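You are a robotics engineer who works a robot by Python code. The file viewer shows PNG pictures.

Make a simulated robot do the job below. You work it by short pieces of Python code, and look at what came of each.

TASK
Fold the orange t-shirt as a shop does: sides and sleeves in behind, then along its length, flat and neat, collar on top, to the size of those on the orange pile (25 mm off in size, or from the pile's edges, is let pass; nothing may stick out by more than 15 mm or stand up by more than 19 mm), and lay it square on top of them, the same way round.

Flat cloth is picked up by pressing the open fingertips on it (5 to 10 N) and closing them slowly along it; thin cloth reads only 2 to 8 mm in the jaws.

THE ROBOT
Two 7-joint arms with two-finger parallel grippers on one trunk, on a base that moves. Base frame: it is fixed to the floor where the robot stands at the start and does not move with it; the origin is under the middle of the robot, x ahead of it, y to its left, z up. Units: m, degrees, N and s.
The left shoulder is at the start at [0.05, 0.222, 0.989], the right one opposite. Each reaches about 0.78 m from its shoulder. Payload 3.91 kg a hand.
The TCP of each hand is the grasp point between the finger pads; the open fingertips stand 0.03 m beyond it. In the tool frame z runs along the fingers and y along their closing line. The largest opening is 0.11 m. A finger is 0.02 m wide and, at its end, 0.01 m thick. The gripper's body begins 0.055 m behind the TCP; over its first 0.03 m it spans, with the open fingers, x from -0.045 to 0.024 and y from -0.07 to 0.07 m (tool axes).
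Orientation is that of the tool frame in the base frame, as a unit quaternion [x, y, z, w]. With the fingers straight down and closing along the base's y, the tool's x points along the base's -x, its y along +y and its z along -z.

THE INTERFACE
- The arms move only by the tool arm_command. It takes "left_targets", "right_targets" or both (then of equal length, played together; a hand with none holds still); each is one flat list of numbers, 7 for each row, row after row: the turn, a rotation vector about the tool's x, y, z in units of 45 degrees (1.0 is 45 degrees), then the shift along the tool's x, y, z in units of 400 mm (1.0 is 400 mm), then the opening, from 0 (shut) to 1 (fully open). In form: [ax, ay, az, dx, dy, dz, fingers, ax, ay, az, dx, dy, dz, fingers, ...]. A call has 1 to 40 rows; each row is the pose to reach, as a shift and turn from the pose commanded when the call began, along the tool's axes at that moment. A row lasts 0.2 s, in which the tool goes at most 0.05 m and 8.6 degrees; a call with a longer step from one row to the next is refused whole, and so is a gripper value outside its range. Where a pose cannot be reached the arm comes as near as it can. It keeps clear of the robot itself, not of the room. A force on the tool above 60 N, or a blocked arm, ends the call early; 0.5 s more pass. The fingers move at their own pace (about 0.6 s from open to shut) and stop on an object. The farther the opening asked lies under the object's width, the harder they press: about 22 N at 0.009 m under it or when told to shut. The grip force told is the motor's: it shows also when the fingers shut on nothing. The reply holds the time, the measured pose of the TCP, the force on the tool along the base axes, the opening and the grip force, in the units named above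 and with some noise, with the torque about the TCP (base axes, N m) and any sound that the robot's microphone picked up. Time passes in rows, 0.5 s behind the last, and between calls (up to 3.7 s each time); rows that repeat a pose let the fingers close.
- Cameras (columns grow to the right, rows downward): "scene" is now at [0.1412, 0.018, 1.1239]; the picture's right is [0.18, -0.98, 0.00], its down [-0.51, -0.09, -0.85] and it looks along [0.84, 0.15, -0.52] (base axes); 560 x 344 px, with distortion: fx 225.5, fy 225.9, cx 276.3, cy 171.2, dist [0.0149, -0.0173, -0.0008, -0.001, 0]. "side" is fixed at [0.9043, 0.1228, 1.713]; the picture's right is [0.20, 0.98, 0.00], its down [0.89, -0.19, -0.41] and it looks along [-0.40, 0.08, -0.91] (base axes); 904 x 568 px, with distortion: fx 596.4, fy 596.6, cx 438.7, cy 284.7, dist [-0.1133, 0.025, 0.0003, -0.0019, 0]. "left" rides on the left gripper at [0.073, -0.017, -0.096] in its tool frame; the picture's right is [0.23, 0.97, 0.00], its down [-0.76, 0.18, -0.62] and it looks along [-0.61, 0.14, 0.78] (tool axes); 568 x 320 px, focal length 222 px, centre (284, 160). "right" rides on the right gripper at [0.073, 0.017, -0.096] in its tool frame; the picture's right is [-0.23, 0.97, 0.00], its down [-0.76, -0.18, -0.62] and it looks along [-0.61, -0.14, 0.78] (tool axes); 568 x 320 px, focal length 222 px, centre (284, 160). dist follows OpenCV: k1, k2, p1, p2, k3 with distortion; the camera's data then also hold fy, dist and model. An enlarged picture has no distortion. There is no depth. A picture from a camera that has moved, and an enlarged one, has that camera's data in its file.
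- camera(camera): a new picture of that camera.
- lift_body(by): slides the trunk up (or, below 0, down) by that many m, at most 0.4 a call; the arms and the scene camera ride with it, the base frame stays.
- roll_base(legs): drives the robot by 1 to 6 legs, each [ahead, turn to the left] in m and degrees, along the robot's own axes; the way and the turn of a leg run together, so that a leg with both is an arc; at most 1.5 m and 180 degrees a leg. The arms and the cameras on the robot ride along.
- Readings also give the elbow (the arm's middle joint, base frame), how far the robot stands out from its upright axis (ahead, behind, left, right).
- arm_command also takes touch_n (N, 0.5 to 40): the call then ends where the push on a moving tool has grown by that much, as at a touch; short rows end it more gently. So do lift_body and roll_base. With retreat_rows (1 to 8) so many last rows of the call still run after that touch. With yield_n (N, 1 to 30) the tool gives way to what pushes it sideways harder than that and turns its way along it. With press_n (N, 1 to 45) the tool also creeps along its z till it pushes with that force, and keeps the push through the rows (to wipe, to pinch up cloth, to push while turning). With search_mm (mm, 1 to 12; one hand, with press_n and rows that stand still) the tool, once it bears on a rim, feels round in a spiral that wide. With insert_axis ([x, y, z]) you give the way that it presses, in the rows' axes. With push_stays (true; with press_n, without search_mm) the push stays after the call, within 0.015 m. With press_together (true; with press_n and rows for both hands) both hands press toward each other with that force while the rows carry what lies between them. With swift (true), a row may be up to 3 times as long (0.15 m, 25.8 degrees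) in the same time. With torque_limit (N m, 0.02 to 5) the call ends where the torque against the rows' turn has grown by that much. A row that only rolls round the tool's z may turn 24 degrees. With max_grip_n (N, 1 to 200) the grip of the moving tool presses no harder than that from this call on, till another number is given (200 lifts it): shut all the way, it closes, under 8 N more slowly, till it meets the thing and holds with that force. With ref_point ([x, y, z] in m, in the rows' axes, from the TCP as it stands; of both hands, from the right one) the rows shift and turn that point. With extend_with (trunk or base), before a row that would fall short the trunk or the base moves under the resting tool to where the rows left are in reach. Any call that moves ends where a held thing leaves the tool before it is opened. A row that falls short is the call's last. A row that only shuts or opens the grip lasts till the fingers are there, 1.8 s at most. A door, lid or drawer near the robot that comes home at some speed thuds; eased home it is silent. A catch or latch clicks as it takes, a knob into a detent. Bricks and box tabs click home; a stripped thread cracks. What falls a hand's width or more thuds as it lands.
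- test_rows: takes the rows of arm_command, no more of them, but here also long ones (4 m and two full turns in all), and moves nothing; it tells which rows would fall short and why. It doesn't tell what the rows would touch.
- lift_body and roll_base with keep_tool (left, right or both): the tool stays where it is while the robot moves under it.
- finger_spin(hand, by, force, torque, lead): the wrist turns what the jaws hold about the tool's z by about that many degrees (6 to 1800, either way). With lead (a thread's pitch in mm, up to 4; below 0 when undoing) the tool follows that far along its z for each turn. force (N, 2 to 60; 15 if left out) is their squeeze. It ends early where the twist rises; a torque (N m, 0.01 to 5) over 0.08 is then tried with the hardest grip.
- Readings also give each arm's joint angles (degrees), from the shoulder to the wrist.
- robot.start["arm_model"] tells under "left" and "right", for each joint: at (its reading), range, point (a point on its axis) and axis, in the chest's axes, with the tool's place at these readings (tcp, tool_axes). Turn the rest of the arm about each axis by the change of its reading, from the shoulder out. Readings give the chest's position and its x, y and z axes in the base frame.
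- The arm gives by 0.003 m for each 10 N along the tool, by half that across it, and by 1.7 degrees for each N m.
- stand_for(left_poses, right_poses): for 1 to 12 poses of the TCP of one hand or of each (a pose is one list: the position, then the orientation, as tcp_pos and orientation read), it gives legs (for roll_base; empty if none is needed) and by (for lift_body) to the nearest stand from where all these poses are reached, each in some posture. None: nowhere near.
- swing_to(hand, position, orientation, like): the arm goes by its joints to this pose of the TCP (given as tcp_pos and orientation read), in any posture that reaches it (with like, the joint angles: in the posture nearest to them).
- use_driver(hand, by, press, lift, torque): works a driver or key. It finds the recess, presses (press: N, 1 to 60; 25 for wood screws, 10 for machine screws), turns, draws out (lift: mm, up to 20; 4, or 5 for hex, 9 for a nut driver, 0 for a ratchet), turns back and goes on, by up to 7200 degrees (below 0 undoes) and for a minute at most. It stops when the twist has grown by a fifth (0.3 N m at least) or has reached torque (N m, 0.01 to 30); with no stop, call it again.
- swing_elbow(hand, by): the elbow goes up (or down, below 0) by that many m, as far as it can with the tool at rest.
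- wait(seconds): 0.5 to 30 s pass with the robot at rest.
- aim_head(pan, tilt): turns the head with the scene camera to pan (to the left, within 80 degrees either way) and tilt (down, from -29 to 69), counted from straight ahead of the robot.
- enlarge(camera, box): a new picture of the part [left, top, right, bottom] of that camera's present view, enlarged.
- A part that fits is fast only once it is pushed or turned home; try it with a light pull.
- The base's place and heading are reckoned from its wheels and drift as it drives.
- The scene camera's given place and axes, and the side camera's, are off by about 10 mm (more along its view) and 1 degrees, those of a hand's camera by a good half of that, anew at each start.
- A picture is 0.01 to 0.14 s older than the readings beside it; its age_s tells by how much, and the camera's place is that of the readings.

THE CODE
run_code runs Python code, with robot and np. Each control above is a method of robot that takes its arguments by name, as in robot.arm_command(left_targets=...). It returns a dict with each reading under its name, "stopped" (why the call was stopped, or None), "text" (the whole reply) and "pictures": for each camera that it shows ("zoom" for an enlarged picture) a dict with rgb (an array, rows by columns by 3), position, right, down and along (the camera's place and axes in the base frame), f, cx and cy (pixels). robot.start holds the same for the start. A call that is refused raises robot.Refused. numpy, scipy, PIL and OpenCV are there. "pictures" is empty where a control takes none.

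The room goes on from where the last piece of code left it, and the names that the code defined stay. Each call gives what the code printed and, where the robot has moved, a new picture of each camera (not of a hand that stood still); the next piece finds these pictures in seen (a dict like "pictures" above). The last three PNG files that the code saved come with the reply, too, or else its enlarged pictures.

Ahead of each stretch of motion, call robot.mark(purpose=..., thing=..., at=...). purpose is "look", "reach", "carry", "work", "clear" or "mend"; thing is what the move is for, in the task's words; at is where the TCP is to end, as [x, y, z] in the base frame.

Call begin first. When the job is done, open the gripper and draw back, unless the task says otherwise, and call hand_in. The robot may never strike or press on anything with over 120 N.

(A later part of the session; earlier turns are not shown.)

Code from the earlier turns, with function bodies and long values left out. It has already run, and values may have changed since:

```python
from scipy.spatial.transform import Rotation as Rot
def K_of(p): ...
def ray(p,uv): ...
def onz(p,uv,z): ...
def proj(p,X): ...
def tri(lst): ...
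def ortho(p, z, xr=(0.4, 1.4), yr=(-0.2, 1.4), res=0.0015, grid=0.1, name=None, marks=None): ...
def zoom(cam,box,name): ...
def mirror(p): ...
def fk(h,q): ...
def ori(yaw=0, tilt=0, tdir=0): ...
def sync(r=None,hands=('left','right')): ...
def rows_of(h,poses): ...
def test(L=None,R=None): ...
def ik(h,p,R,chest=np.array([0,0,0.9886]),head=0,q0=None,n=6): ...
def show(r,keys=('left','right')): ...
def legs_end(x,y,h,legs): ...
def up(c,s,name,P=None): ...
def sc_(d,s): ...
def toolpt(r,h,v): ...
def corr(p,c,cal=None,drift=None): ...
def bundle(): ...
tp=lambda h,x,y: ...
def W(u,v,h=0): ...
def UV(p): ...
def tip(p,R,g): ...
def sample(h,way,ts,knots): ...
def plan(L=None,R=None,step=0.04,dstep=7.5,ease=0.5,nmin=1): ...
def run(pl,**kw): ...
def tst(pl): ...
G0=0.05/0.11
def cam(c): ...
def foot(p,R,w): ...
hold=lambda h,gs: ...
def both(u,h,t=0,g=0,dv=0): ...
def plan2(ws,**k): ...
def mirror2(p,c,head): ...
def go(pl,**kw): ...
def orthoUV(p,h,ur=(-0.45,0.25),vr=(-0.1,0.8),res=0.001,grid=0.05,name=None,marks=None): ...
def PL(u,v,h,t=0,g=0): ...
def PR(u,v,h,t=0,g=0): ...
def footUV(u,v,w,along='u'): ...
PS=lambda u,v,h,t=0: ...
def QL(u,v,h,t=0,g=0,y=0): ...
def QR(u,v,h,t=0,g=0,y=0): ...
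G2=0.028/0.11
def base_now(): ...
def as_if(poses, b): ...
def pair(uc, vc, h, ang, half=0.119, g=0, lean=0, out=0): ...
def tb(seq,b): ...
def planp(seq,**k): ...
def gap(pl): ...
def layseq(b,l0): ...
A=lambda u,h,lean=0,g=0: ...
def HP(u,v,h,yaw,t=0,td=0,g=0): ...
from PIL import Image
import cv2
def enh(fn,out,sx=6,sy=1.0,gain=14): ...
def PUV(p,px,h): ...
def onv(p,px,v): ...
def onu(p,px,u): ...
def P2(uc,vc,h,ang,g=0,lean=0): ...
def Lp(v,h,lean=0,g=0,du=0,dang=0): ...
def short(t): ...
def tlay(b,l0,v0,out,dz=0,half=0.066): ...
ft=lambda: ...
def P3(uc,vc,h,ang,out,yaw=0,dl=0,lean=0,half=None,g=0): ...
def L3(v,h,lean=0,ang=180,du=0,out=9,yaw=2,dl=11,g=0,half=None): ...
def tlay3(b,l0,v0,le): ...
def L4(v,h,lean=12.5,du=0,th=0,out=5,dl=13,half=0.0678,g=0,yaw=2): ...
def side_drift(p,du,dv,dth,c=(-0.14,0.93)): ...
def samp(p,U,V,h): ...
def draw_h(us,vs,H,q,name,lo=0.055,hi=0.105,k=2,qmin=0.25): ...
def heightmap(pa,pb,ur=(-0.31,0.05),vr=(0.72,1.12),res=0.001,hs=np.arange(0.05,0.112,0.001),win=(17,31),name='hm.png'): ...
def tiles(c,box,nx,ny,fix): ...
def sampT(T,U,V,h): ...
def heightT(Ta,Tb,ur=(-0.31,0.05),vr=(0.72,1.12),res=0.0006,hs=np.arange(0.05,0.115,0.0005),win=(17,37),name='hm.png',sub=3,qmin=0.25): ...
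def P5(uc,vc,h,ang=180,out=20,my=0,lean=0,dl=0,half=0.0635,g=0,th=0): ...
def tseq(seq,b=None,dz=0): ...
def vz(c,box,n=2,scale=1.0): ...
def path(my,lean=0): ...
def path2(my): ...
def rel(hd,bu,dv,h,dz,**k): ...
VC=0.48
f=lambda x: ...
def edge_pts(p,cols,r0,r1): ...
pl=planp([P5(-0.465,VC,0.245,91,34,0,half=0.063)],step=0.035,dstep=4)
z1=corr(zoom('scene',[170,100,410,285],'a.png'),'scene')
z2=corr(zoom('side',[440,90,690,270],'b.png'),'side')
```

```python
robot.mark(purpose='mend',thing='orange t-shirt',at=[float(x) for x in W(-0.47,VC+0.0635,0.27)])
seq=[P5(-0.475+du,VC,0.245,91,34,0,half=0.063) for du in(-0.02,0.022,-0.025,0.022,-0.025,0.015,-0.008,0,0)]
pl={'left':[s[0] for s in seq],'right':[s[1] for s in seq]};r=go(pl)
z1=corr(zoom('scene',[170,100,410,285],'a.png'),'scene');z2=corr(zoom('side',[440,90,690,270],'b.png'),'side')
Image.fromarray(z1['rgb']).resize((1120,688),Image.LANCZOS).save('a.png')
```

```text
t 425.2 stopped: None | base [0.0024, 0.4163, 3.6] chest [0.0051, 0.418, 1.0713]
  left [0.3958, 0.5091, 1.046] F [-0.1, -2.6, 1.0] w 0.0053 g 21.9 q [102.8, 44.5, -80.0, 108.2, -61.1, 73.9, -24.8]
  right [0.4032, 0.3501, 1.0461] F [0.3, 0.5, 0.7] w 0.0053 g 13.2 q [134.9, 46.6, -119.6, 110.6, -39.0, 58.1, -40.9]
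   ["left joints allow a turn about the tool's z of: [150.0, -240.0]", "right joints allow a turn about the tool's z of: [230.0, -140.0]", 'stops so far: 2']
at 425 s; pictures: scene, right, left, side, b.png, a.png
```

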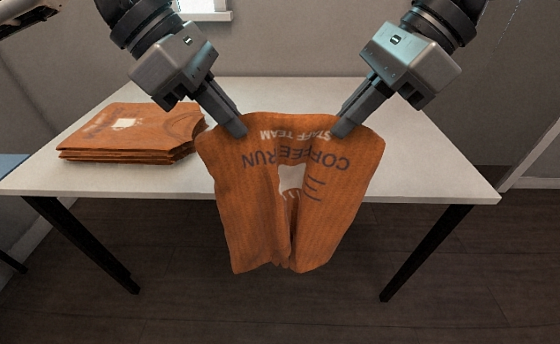

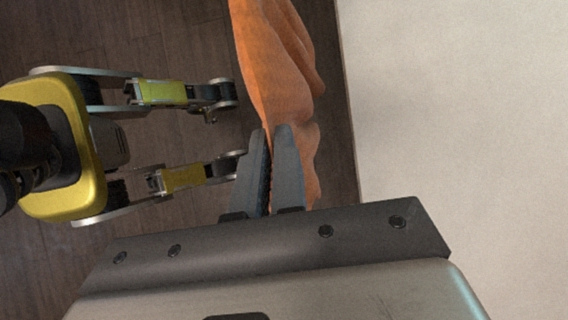

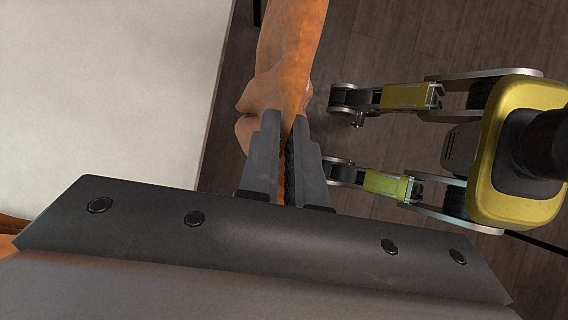

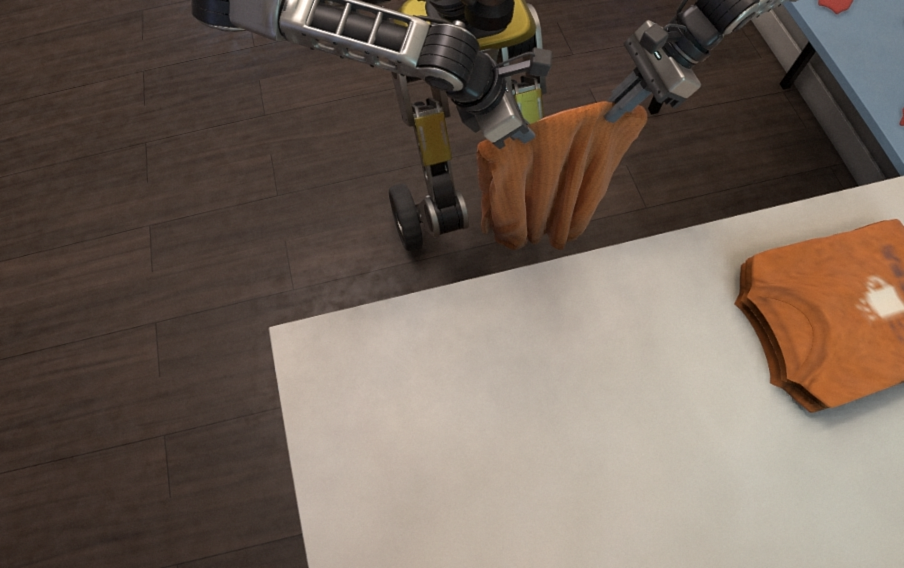

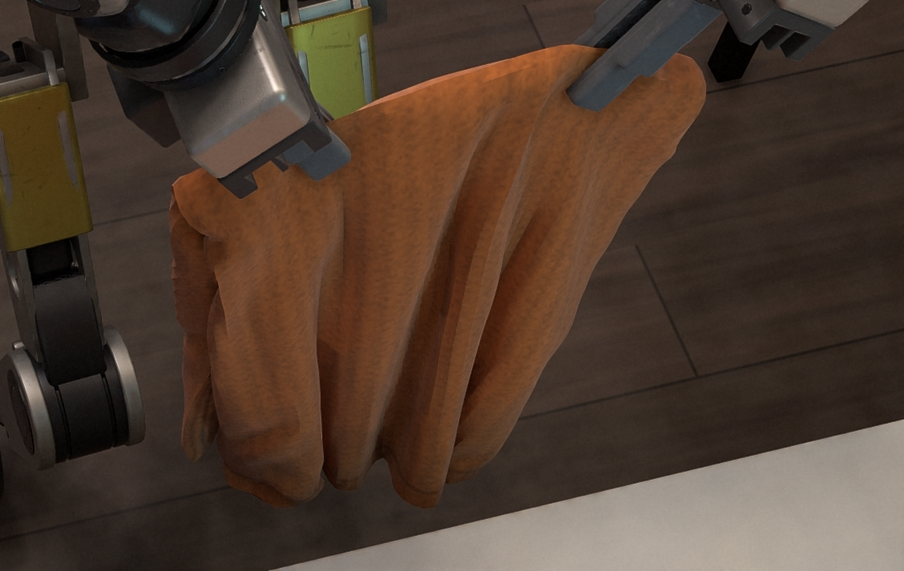

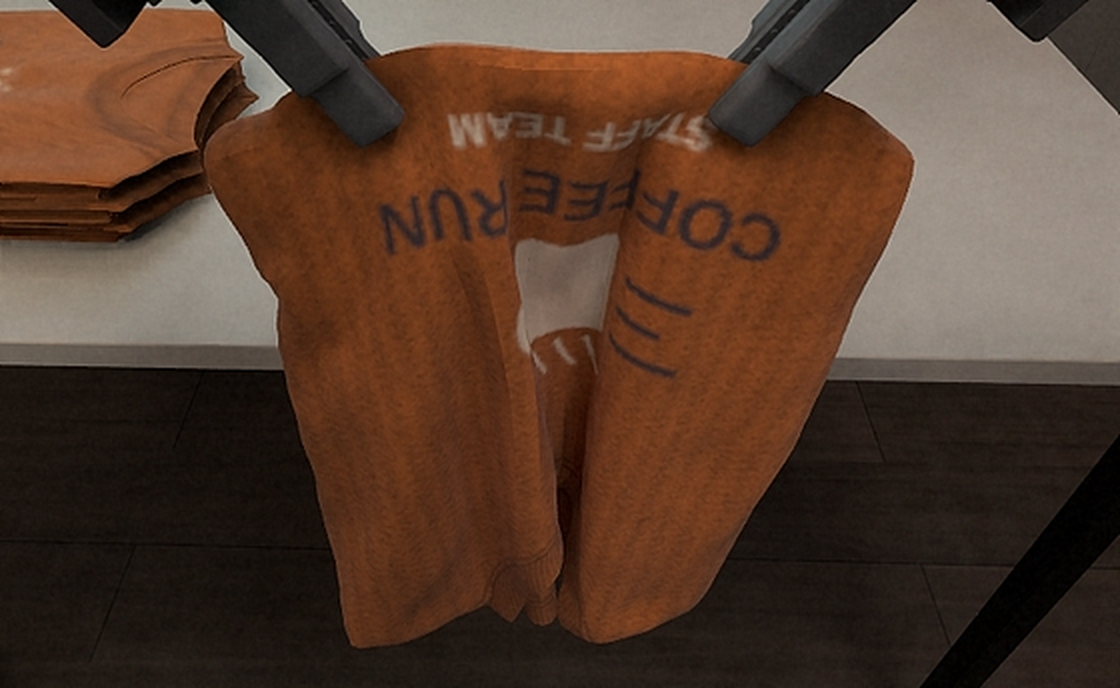

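```python
robot.mark(purpose='mend',thing='orange t-shirt',at=[float(x) for x in W(-0.11,VC+0.0635,0.07)])
ws=[P5(-0.462,VC,0.13,89.5,24,0),P5(-0.43,VC,0.075,89,22,5),P5(-0.37,VC,0.055,89,21,12),P5(-0.325,VC,0.05,89,20,14)]
pl=planp(ws,step=0.028,dstep=5);print(gap(pl),len(pl['left']));r=go(pl)
if r and not r['stopped']:
    r=robot.roll_base(legs=[[0.215,0]]);show(r);sync(r);print(base_now());ft()
```

```text
0.033438911336158506 12
t 428.4 stopped: None | base [0.0024, 0.4163, 3.6] chest [0.0048, 0.418, 1.0702]
  left [0.5459, 0.508, 0.8547] F [0.1, -1.7, 1.8] w 0.0056 g 21.4 q [88.4, 23.2, -94.6, 72.4, -79.3, 67.4, -32.2]
  right [0.5466, 0.3608, 0.8535] F [-1.2, -0.6, 0.4] w 0.0053 g 14.2 q [106.5, 25.6, -124.3, 80.2, -57.3, 49.6, -33.3]
   ["left joints allow a turn about the tool's z of: [140.0, -210.0]", "right joints allow a turn about the tool's z of: [220.0, -140.0]", 'stops so far: 2']
t 430.2 stopped: None | base [0.2206, 0.4319, 3.9] chest [0.2235, 0.4345, 1.0702]
  left [0.7648, 0.5235, 0.8547] F [0.6, -0.8, 1.5] w 0.0056 g 21.4 q [88.4, 23.2, -94.7, 72.5, -79.4, 67.2, -32.1]
  right [0.7654, 0.3759, 0.8539] F [0.0, -0.3, 0.8] w 0.0053 g 13.8 q [106.5, 25.6, -124.3, 80.2, -57.3, 49.6, -33.3]
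[-0.6512  0.49    2.2   ]
[array([-0.1052,  0.553 ,  0.0495]), array([-0.1086,  0.4253,  0.0487])]
at 430 s; pictures: scene, right, left, side
```

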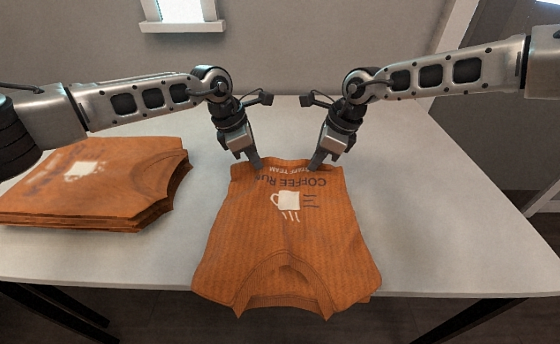

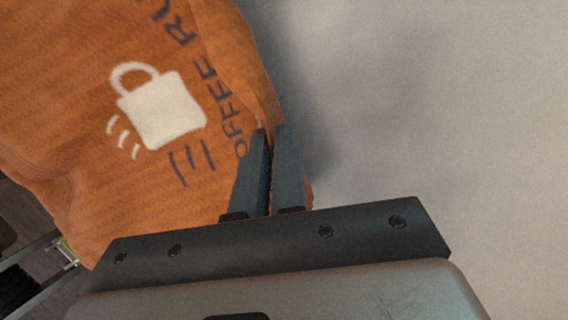

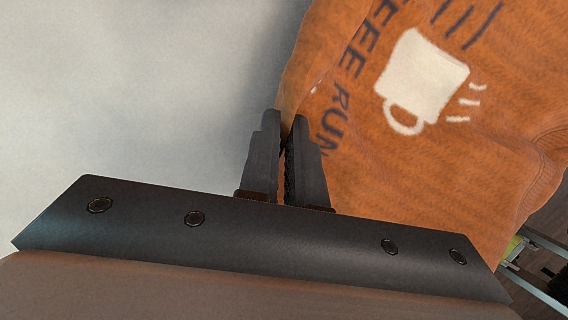

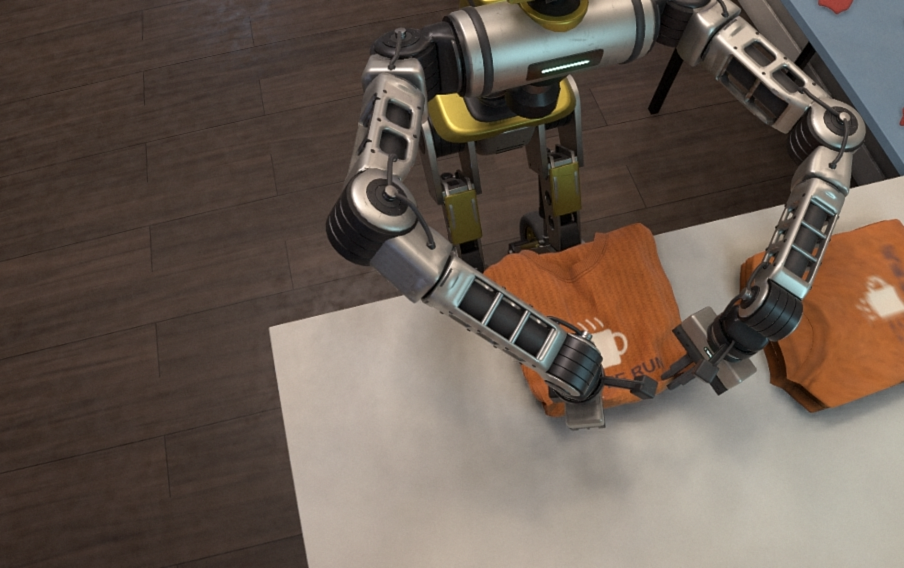

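```python
z1=corr(zoom('scene',[175,150,400,330],'a.png'),'scene')
Image.fromarray(z1['rgb']).resize((1120,688),Image.LANCZOS).save('a.png')
im=orthoUV(z1,0.02,ur=(-0.47,-0.05),vr=(0.28,0.72),res=0.0005,grid=0.05,name='c.png')
z2=corr(zoom('side',[470,210,700,420],'b.png'),'side')
```

```text
at 432 s; pictures: a.png, c.png, b.png
```

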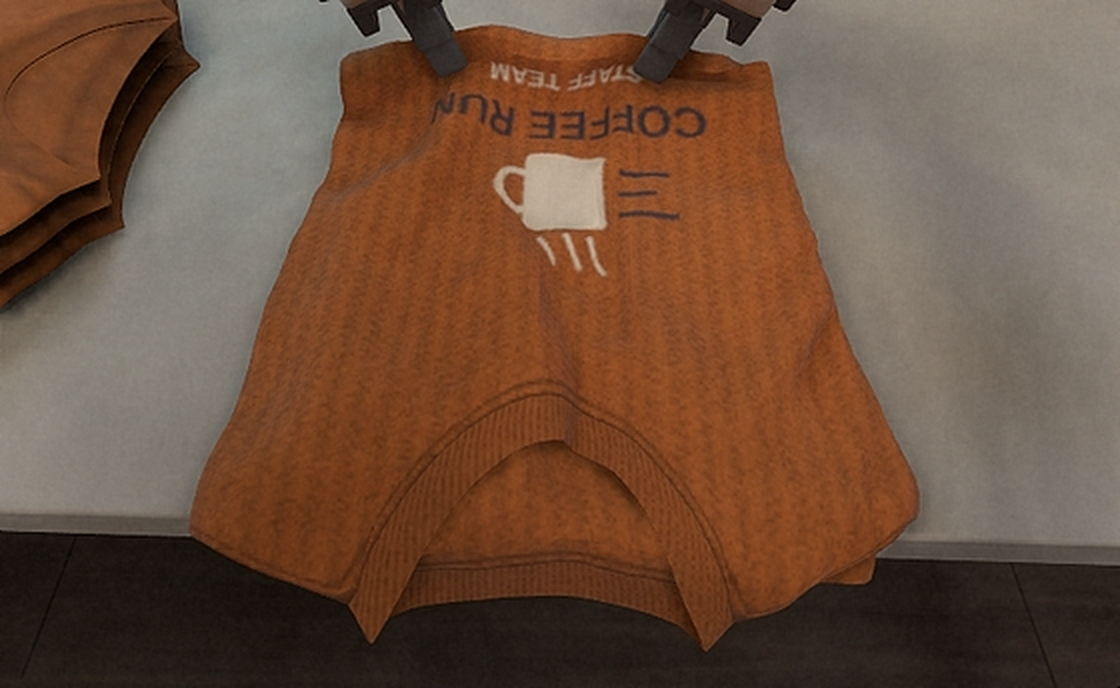

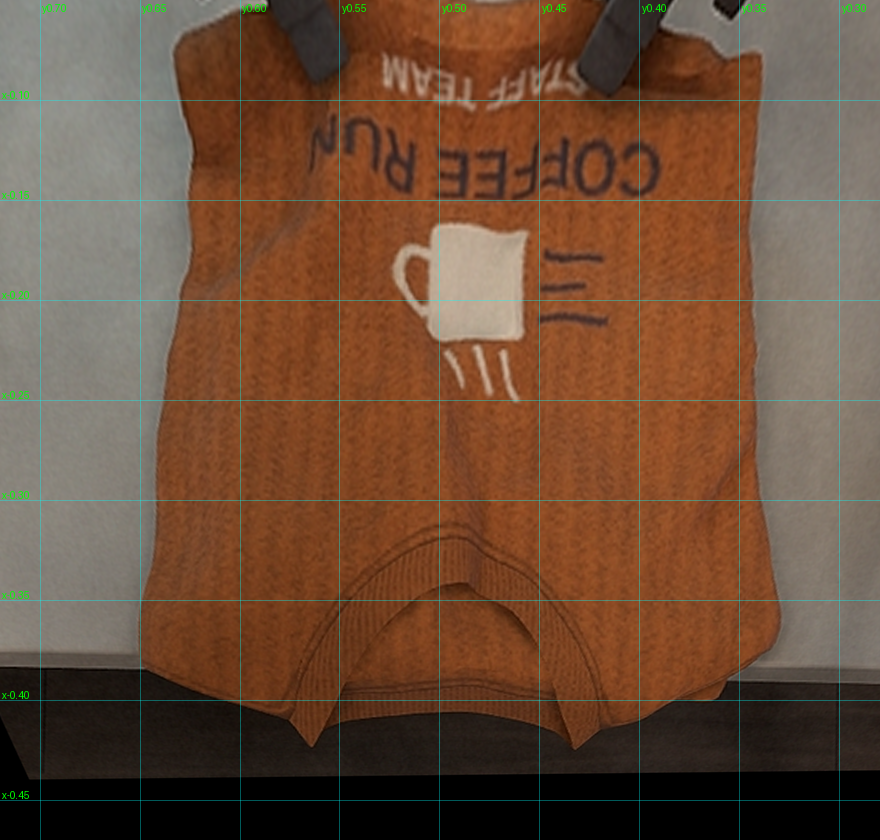

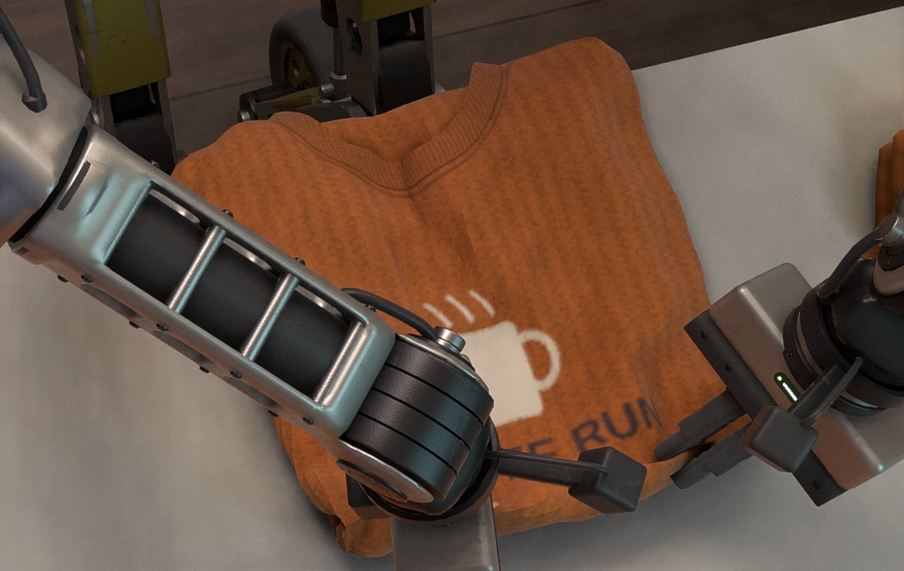

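```python
zs=robot.enlarge(camera='side',box=[640,180,904,420])['pictures']['zoom'];Image.fromarray(zs['rgb']).save('a.png')
zc=corr(robot.enlarge(camera='scene',box=[0,130,220,300])['pictures']['zoom'],'scene');Image.fromarray(zc['rgb']).resize((1120,688),Image.LANCZOS).save('b.png')
zd=corr(robot.enlarge(camera='scene',box=[360,180,560,320])['pictures']['zoom'],'scene');Image.fromarray(zd['rgb']).resize((1120,688),Image.LANCZOS).save('c.png')
```

```text
at 432 s; pictures: a.png, b.png, c.png
```

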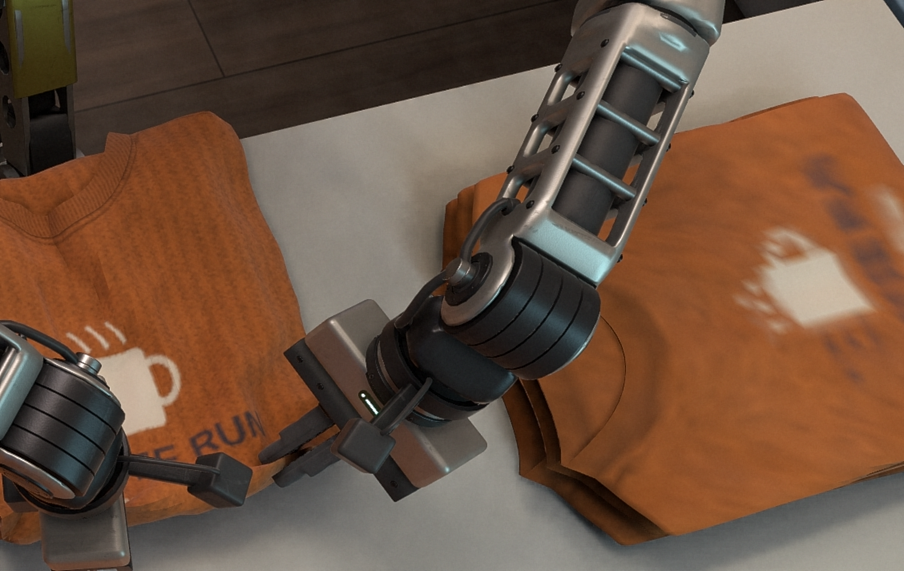

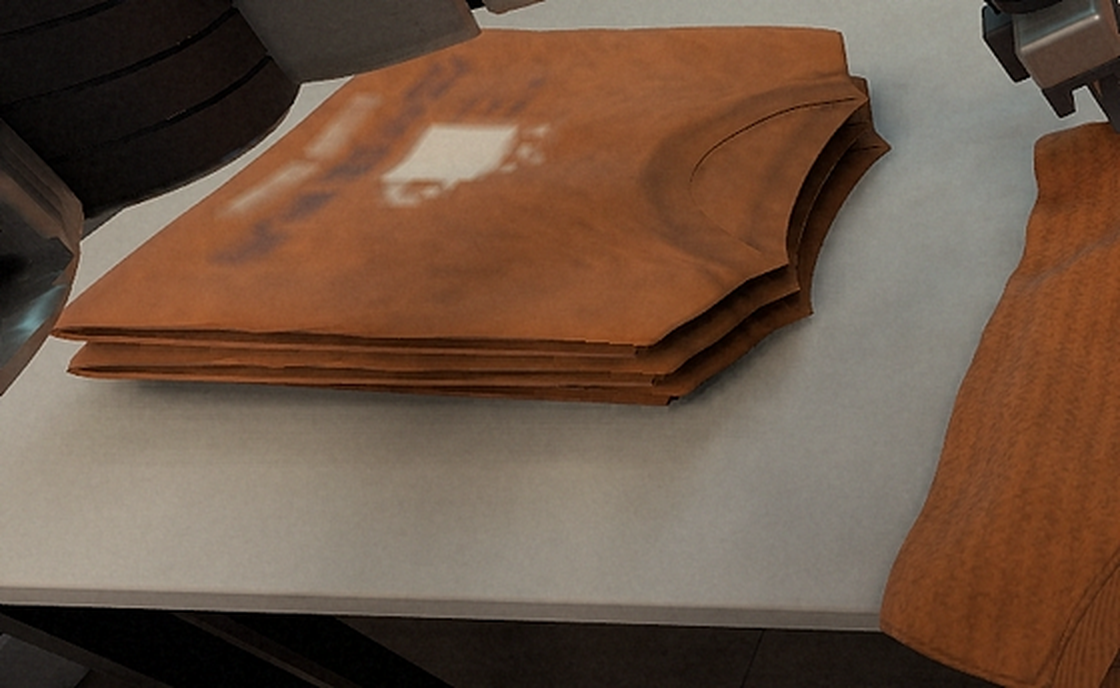

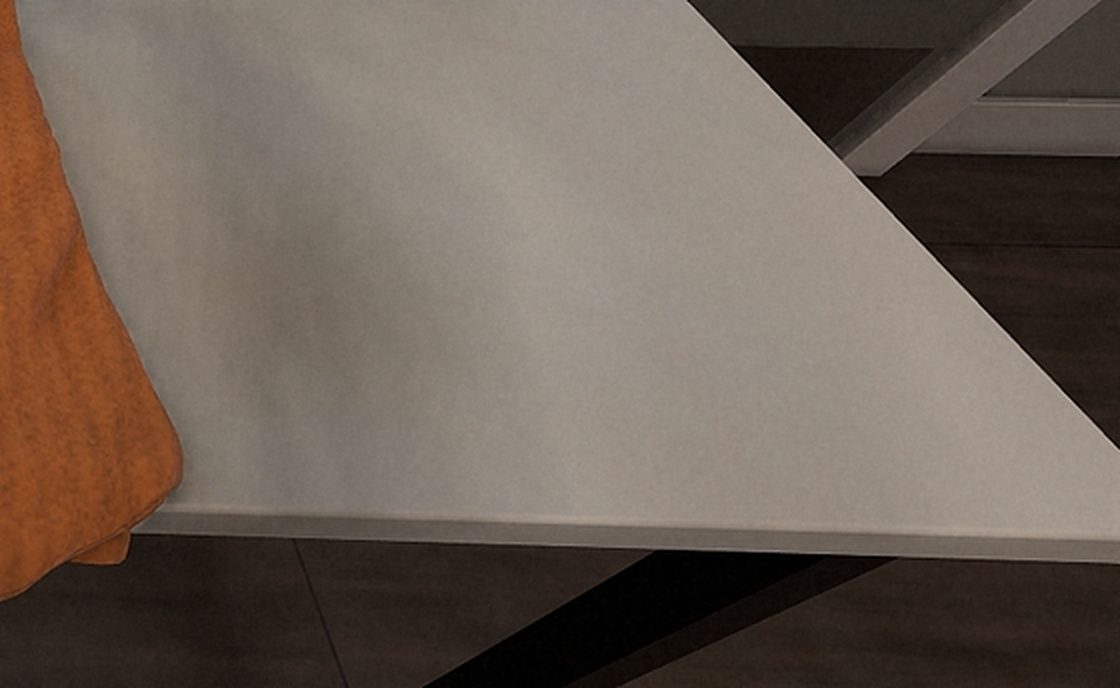

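```python
H2=lambda x:(x[0]/2,x[1]/2)
e=[PUV(zc,H2(p),0.002) for p in[(20,587),(860,611)]]+[PUV(zd,H2(p),0.002) for p in[(200,510),(1100,538)]]
f=[PUV(zd,H2(p),0.002) for p in[(700,14),(1110,438)]]
print('near edge',e,'end edge',f,'tip',PUV(zc,H2((890,149)),0.012))
ps=robot.camera(camera='side')['pictures']['side']
for d in[(0,0,0)]:
    q=side_drift(ps,*d);qz=side_drift(zs,*d)
    print('side: corner',PUV(q,(269.5,327),0.002),'end',PUV(q,(307,560),0.002),'edge',PUV(qz,(250,137),0.002),PUV(qz,(810,2),0.002),'tip',PUV(qz,(519,474),0.012))
```

```text
near edge [array([-0.363,  1.059,  0.002]), array([-0.37 ,  0.667,  0.002]), array([-0.376,  0.323,  0.002]), array([-0.383,  0.005,  0.002])] end edge [array([-0.12 , -0.034,  0.002]), array([-0.347, -0.033,  0.002])] tip [-0.072  0.736  0.012]
side: corner [-0.377 -0.039  0.002] end [-0.005 -0.039  0.002] edge [-0.38   0.662  0.002] [-0.384  1.171  0.002] tip [-0.074  0.736  0.012]
at 432 s; pictures: none, as the robot has not moved
```

```python
DR=(0.005,0.003,-1.4,(-0.25,0.5))
fs=lambda p: side_drift(p,*DR)
Ts=tiles('side',[470,210,700,420],2,3,fs);Tc=tiles('scene',[175,150,400,330],3,3,lambda p:corr(p,'scene'))
def heightT2(Ta,Tb,h0,**k):
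    us,vs,H,q=heightT(Ta,Tb,hs=np.arange(h0-0.01,h0+0.06,0.0005),name='tmp_hm.png',**k)
    im=cv2.applyColorMap(np.clip((H-h0)/0.05*255,0,255).astype(np.uint8),cv2.COLORMAP_TURBO)[...,::-1].copy();im[q<0.25]//=4
    kk=4;im=cv2.resize(im,None,fx=kk,fy=kk,interpolation=cv2.INTER_NEAREST)
    for i in range(5,len(us),8):
        for j in range(8,len(vs),12):
            if q[i,j]>0.25: cv2.putText(im,str(int(round(H[i,j]*1000))),(j*kk-8,i*kk+4),0,0.42,(0,0,0),1,cv2.LINE_AA)
        cv2.putText(im,f'{us[i]:.3f}',(0,i*kk+4),0,0.35,(255,255,255),1,cv2.LINE_AA)
    for j in range(8,len(vs),24): cv2.putText(im,f'{vs[j]:.3f}',(j*kk-14,im.shape[0]-4),0,0.38,(255,255,255),1,cv2.LINE_AA)
    import os;os.remove('tmp_hm.png');Image.fromarray(im).save('hm.png');return us,vs,H,q
us,vs,H,q=heightT2(Ts,Tc,0.0,ur=(-0.44,-0.08),vr=(0.31,0.68))
im=orthoUV(fs(robot.enlarge(camera='side',box=[470,210,700,420])['pictures']['zoom']),0.025,ur=(-0.47,-0.05),vr=(0.28,0.72),res=0.0005,grid=0.05,name='c.png')
```

```text
at 432 s; pictures: hm.png, c.png
```

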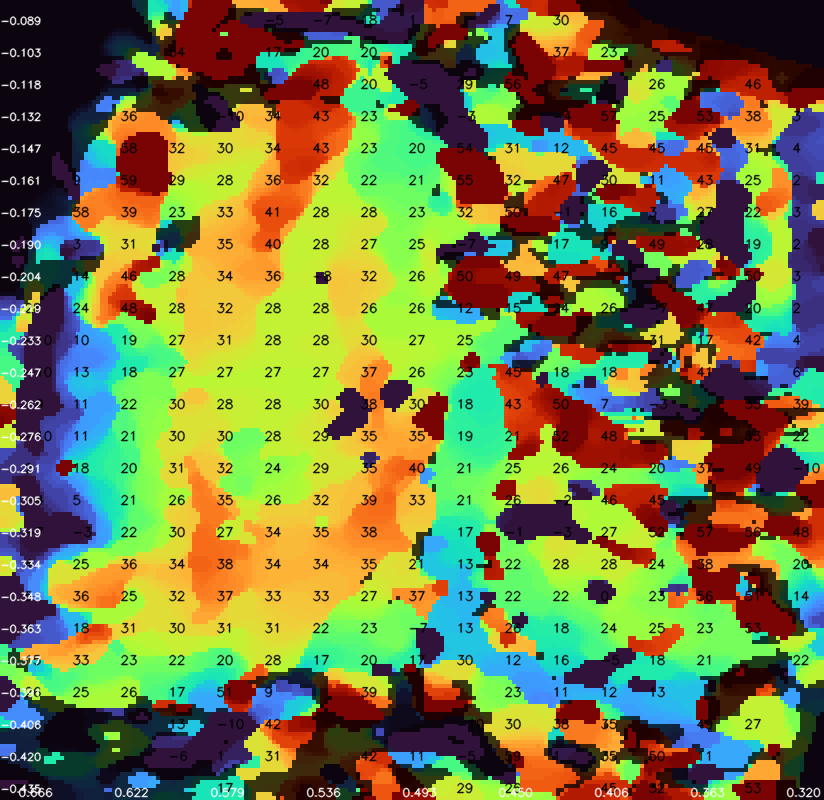

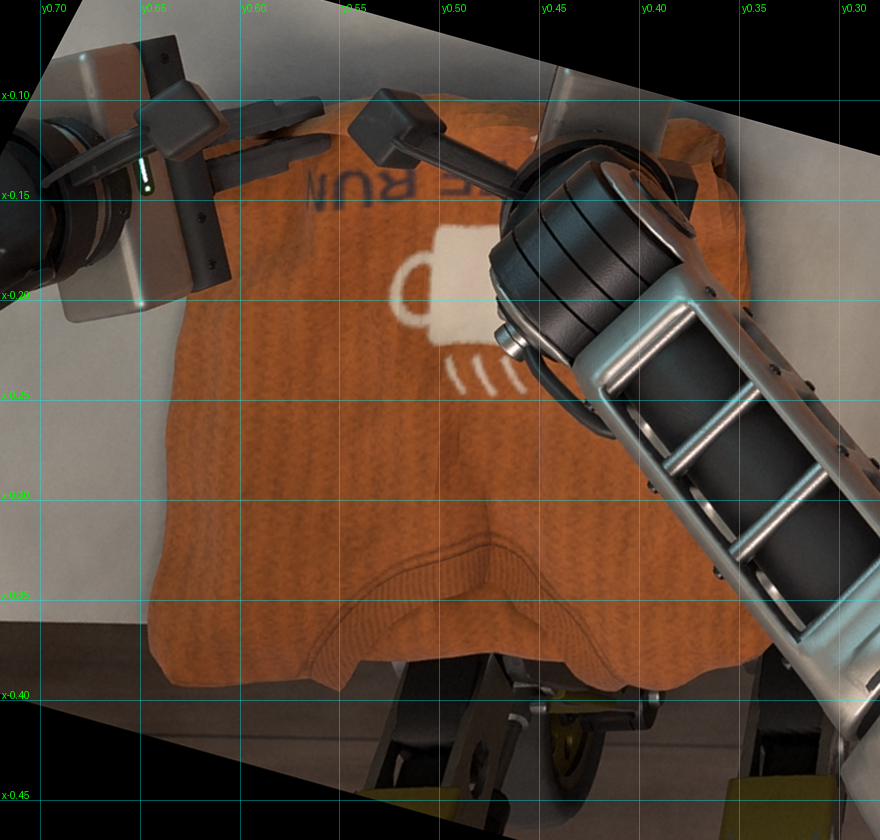

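```python
robot.mark(purpose='clear',thing='orange t-shirt',at=[float(x) for x in W(-0.06,0.553,0.13)])
vc=0.489
pl=planp([P5(-0.06,vc,0.04,88.7,20,0,lean=4)],step=0.02,dstep=5)
op=P5(-0.06,vc,0.04,88.7,20,0,lean=4,g=G2)
for k,h in enumerate(('left','right')): pl[h]+= [op[k],op[k]]
r=go(pl)
if r and not r['stopped']:
    up=P5(-0.065,vc,0.115,88.7,16,0,lean=4,half=0.085,g=G2)
    L=[up[0],HP(-0.18,0.615,0.135,90,5,270,G0),HP(-0.295,0.638,0.10,90,0,0,G0)]
    R=[up[1],HP(-0.14,0.37,0.16,-90,6,90,G0),HP(-0.22,0.37,0.19,-90,0,0,G0)]
    robot.mark(purpose='mend',thing='orange t-shirt',at=[float(x) for x in W(-0.295,0.638,0.04)])
    pl=plan(L,R);print(gap(pl));r=go(pl)
```

```text
t 433.7 stopped: None | base [0.2257, 0.435, 3.8] chest [0.2239, 0.4346, 1.0702]
  left [0.8154, 0.525, 0.8454] F [-1.3, -1.2, 2.6] w 0.0284 g 0.0 q [85.4, 4.7, -90.6, 31.5, -71.7, 81.6, -67.9]
  right [0.8176, 0.3776, 0.8459] F [-0.3, 1.3, 1.3] w 0.0284 g 0.0 q [94.9, 14.8, -115.3, 47.3, -49.6, 69.5, -63.2]
   ["left joints allow a turn about the tool's z of: [100.0, -240.0]", "right joints allow a turn about the tool's z of: [240.0, -110.0]", 'stops so far: 2']
0.02710317180050748
t 436.4 stopped: None | base [0.2257, 0.435, 3.8] chest [0.224, 0.4345, 1.0704]
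  left [0.5744, 0.5935, 0.9068] F [1.0, -0.5, 1.1] w 0.0498 g 0.1 q [102.3, 43.2, -98.3, 121.3, -82.5, 85.4, -14.7]
  right [0.6589, 0.3267, 0.9971] F [0.0, 0.1, -1.3] w 0.0505 g 0.0 q [131.7, 31.2, -122.1, 101.1, -56.9, 77.6, -31.8]
   ["left joints allow a turn about the tool's z of: [150.0, -190.0]", "right joints allow a turn about the tool's z of: [220.0, -150.0]", 'stops so far: 2']
at 436 s; pictures: scene, right, left, side
```

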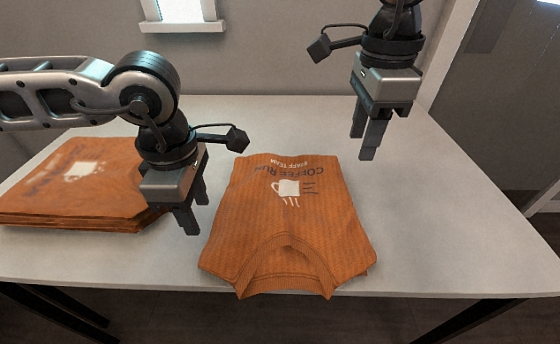

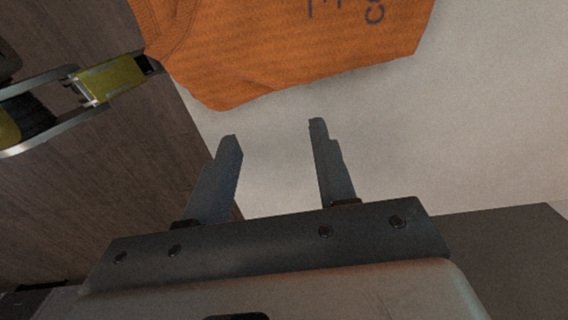

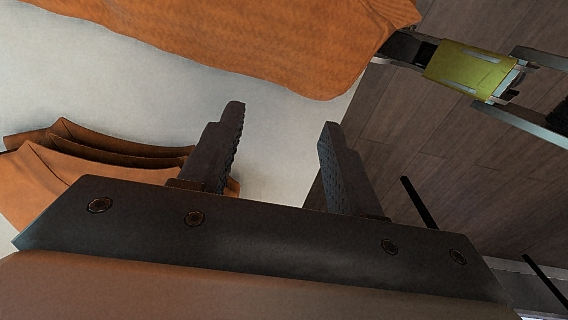

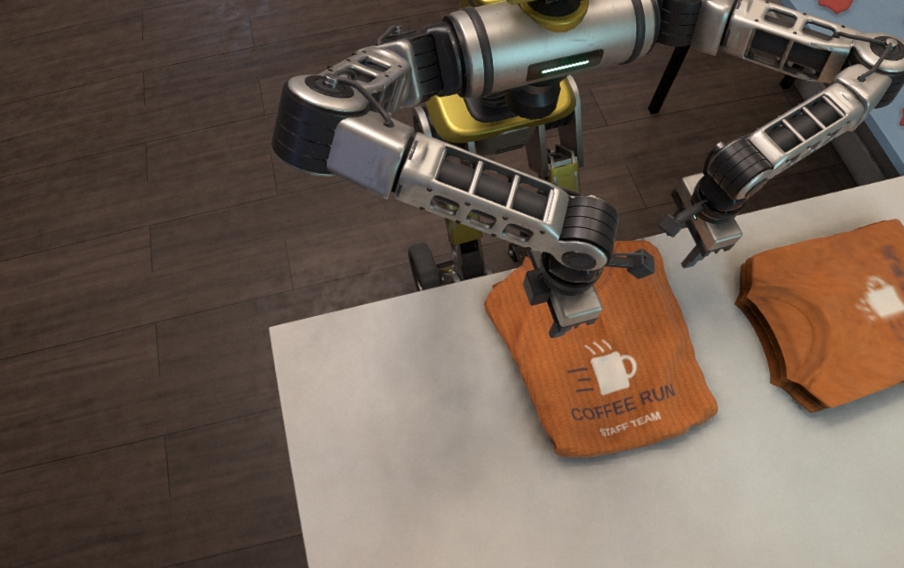

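```python
z1=corr(robot.enlarge(camera='scene',box=[180,140,395,312])['pictures']['zoom'],'scene')
Image.fromarray(z1['rgb']).resize((1120,688),Image.LANCZOS).save('a.png')
Ts=tiles('side',[475,225,730,465],2,3,fs);Tc=tiles('scene',[185,145,390,305],3,3,lambda p:corr(p,'scene'))
us,vs,H,q=heightT2(Ts,Tc,0.0,ur=(-0.40,-0.01),vr=(0.31,0.68))
z2=fs(robot.enlarge(camera='side',box=[470,220,735,470])['pictures']['zoom'])
im=orthoUV(z2,0.015,ur=(-0.42,0.0),vr=(0.28,0.72),res=0.0005,grid=0.05,name='c.png')
```

```text
at 436 s; pictures: a.png, hm.png, c.png
```

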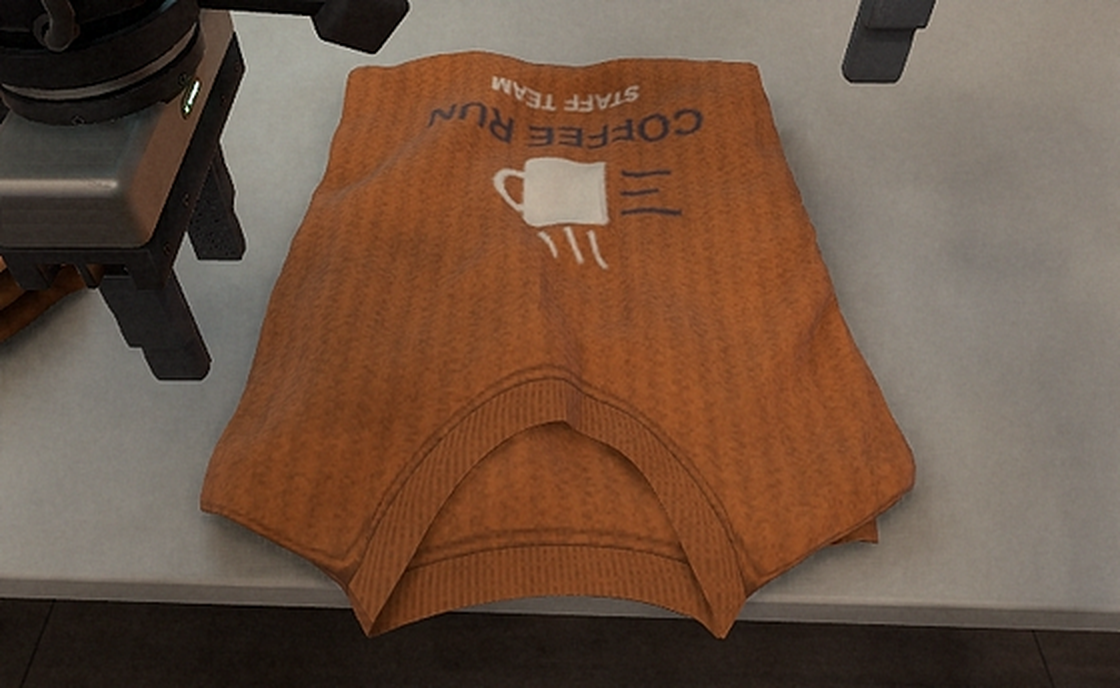

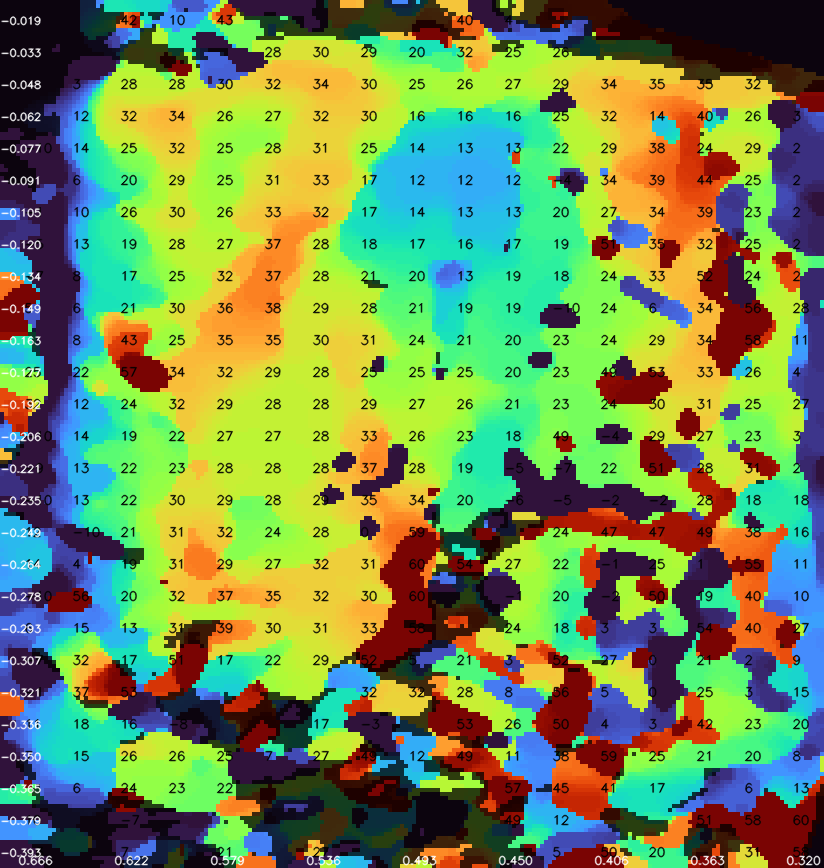

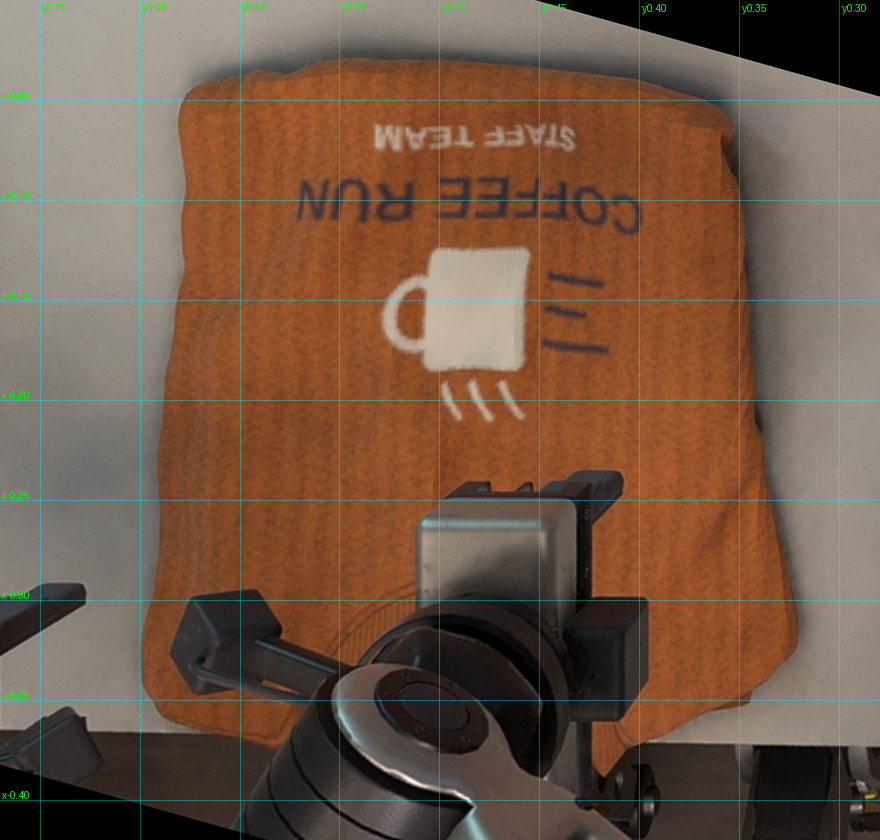

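```python
def pinch(hs,g=G0,f=7):
    r=run({h:hold(h,[g]*6) for h in hs},press_n=f)
    print([np.round(UV(np.array(r[h+'_tcp_pos'])+Rot.from_quat(r[h+'_orientation']).apply([0,0,0.03])),4) for h in hs])
    r=run({h:hold(h,[g*k for k in(0.85,0.7,0.55,0.4,0.25,0.1,0,0,0)]) for h in hs},press_n=f)
    return r
robot.mark(purpose='mend',thing='orange t-shirt',at=[float(x) for x in W(-0.315,0.632,0.037)])
r=go(plan(L=[HP(-0.315,0.632,0.05,90,0,0,G0),HP(-0.315,0.632,0.014,90,0,0,G0)],step=0.025))
if r: r=pinch(['left'])
ft()
```

```text
t 437.6 stopped: None | base [0.2257, 0.435, 3.8] chest [0.2239, 0.4345, 1.0683]
  left [0.5551, 0.5867, 0.8205] F [0.0, 0.3, 1.0] w 0.0498 g 0.1 q [93.6, 41.7, -106.3, 124.1, -95.8, 76.9, -9.2]
   ["left joints allow a turn about the tool's z of: [160.0, -180.0]", 'stops so far: 2']
t 439.0 stopped: None | base [0.2257, 0.435, 3.8] chest [0.2238, 0.4345, 1.0683]
  left [0.5552, 0.5867, 0.8153] F [0.2, -1.5, 3.4] w 0.0495 g 0.1 q [92.9, 41.6, -106.7, 124.0, -96.8, 76.4, -9.0]
  synced left [-0.0002  0.0003 -0.0057]
   ["left joints allow a turn about the tool's z of: [160.0, -180.0]", 'stops so far: 2']
[array([-0.3151,  0.6323,  0.0083])]
t 446.9 stopped: None | base [0.2257, 0.435, 3.8] chest [0.2237, 0.4344, 1.0683]
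  left [0.5557, 0.5864, 0.8142] F [-0.2, 0.5, 8.5] w 0.0089 g 9.2 q [92.6, 41.5, -106.6, 123.7, -96.9, 76.4, -9.4]
  synced left [ 0.0005 -0.0003 -0.0011]
   ["left joints allow a turn about the tool's z of: [160.0, -180.0]", 'stops so far: 2']
[array([-0.3146,  0.6319,  0.0072]), array([-0.22,  0.37,  0.19])]
at 447 s; pictures: scene, left, side
```

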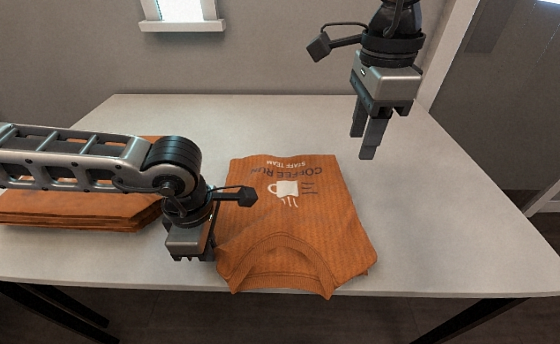

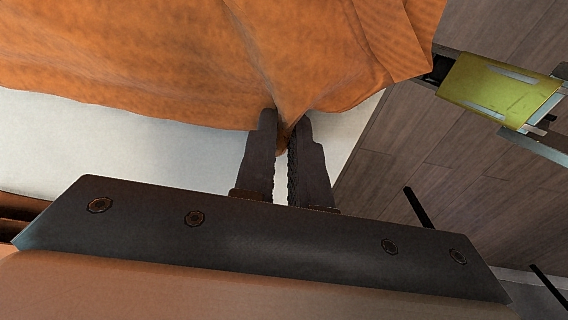

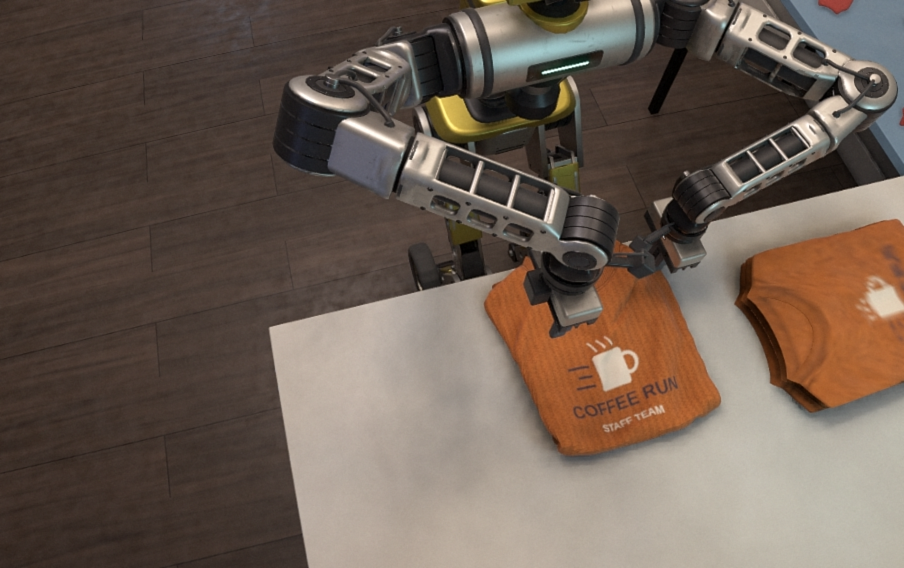

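```python
robot.mark(purpose='mend',thing='orange t-shirt',at=[float(x) for x in W(-0.12,0.68,0.265)])
L=[HP(-0.305,0.637,0.075,88,0,0,0),HP(-0.23,0.66,0.18,72,0,0,0),HP(-0.12,0.68,0.235,55,0,0,0)]
R=[HP(-0.235,0.375,0.19,-90,0,0,G0),HP(-0.28,0.43,0.17,-90,0,0,G0),HP(-0.315,0.52,0.13,-90,0,0,G0)]
pl=plan(L,R,step=0.03);print(gap(pl));r=go(pl)
z1=corr(robot.enlarge(camera='scene',box=[150,120,390,312])['pictures']['zoom'],'scene')
Image.fromarray(z1['rgb']).resize((1120,688),Image.LANCZOS).save('a.png')
```

```text
0.023290380651066565
t 450.0 stopped: None | base [0.2257, 0.435, 3.8] chest [0.224, 0.4344, 1.0704]
  left [0.7491, 0.6401, 1.0394] F [0.2, 0.0, 0.3] w 0.0083 g 7.4 q [108.9, 25.9, -91.7, 64.6, -77.2, 103.5, -87.1]
  right [0.5586, 0.4742, 0.9366] F [0.5, -0.2, -0.1] w 0.0505 g 0.0 q [128.6, 6.6, -116.6, 107.7, -55.6, 62.7, -4.6]
   ["left joints allow a turn about the tool's z of: [80.0, -260.0]", "right joints allow a turn about the tool's z of: [170.0, -180.0]", 'stops so far: 2']
at 450 s; pictures: scene, right, left, side, a.png
```

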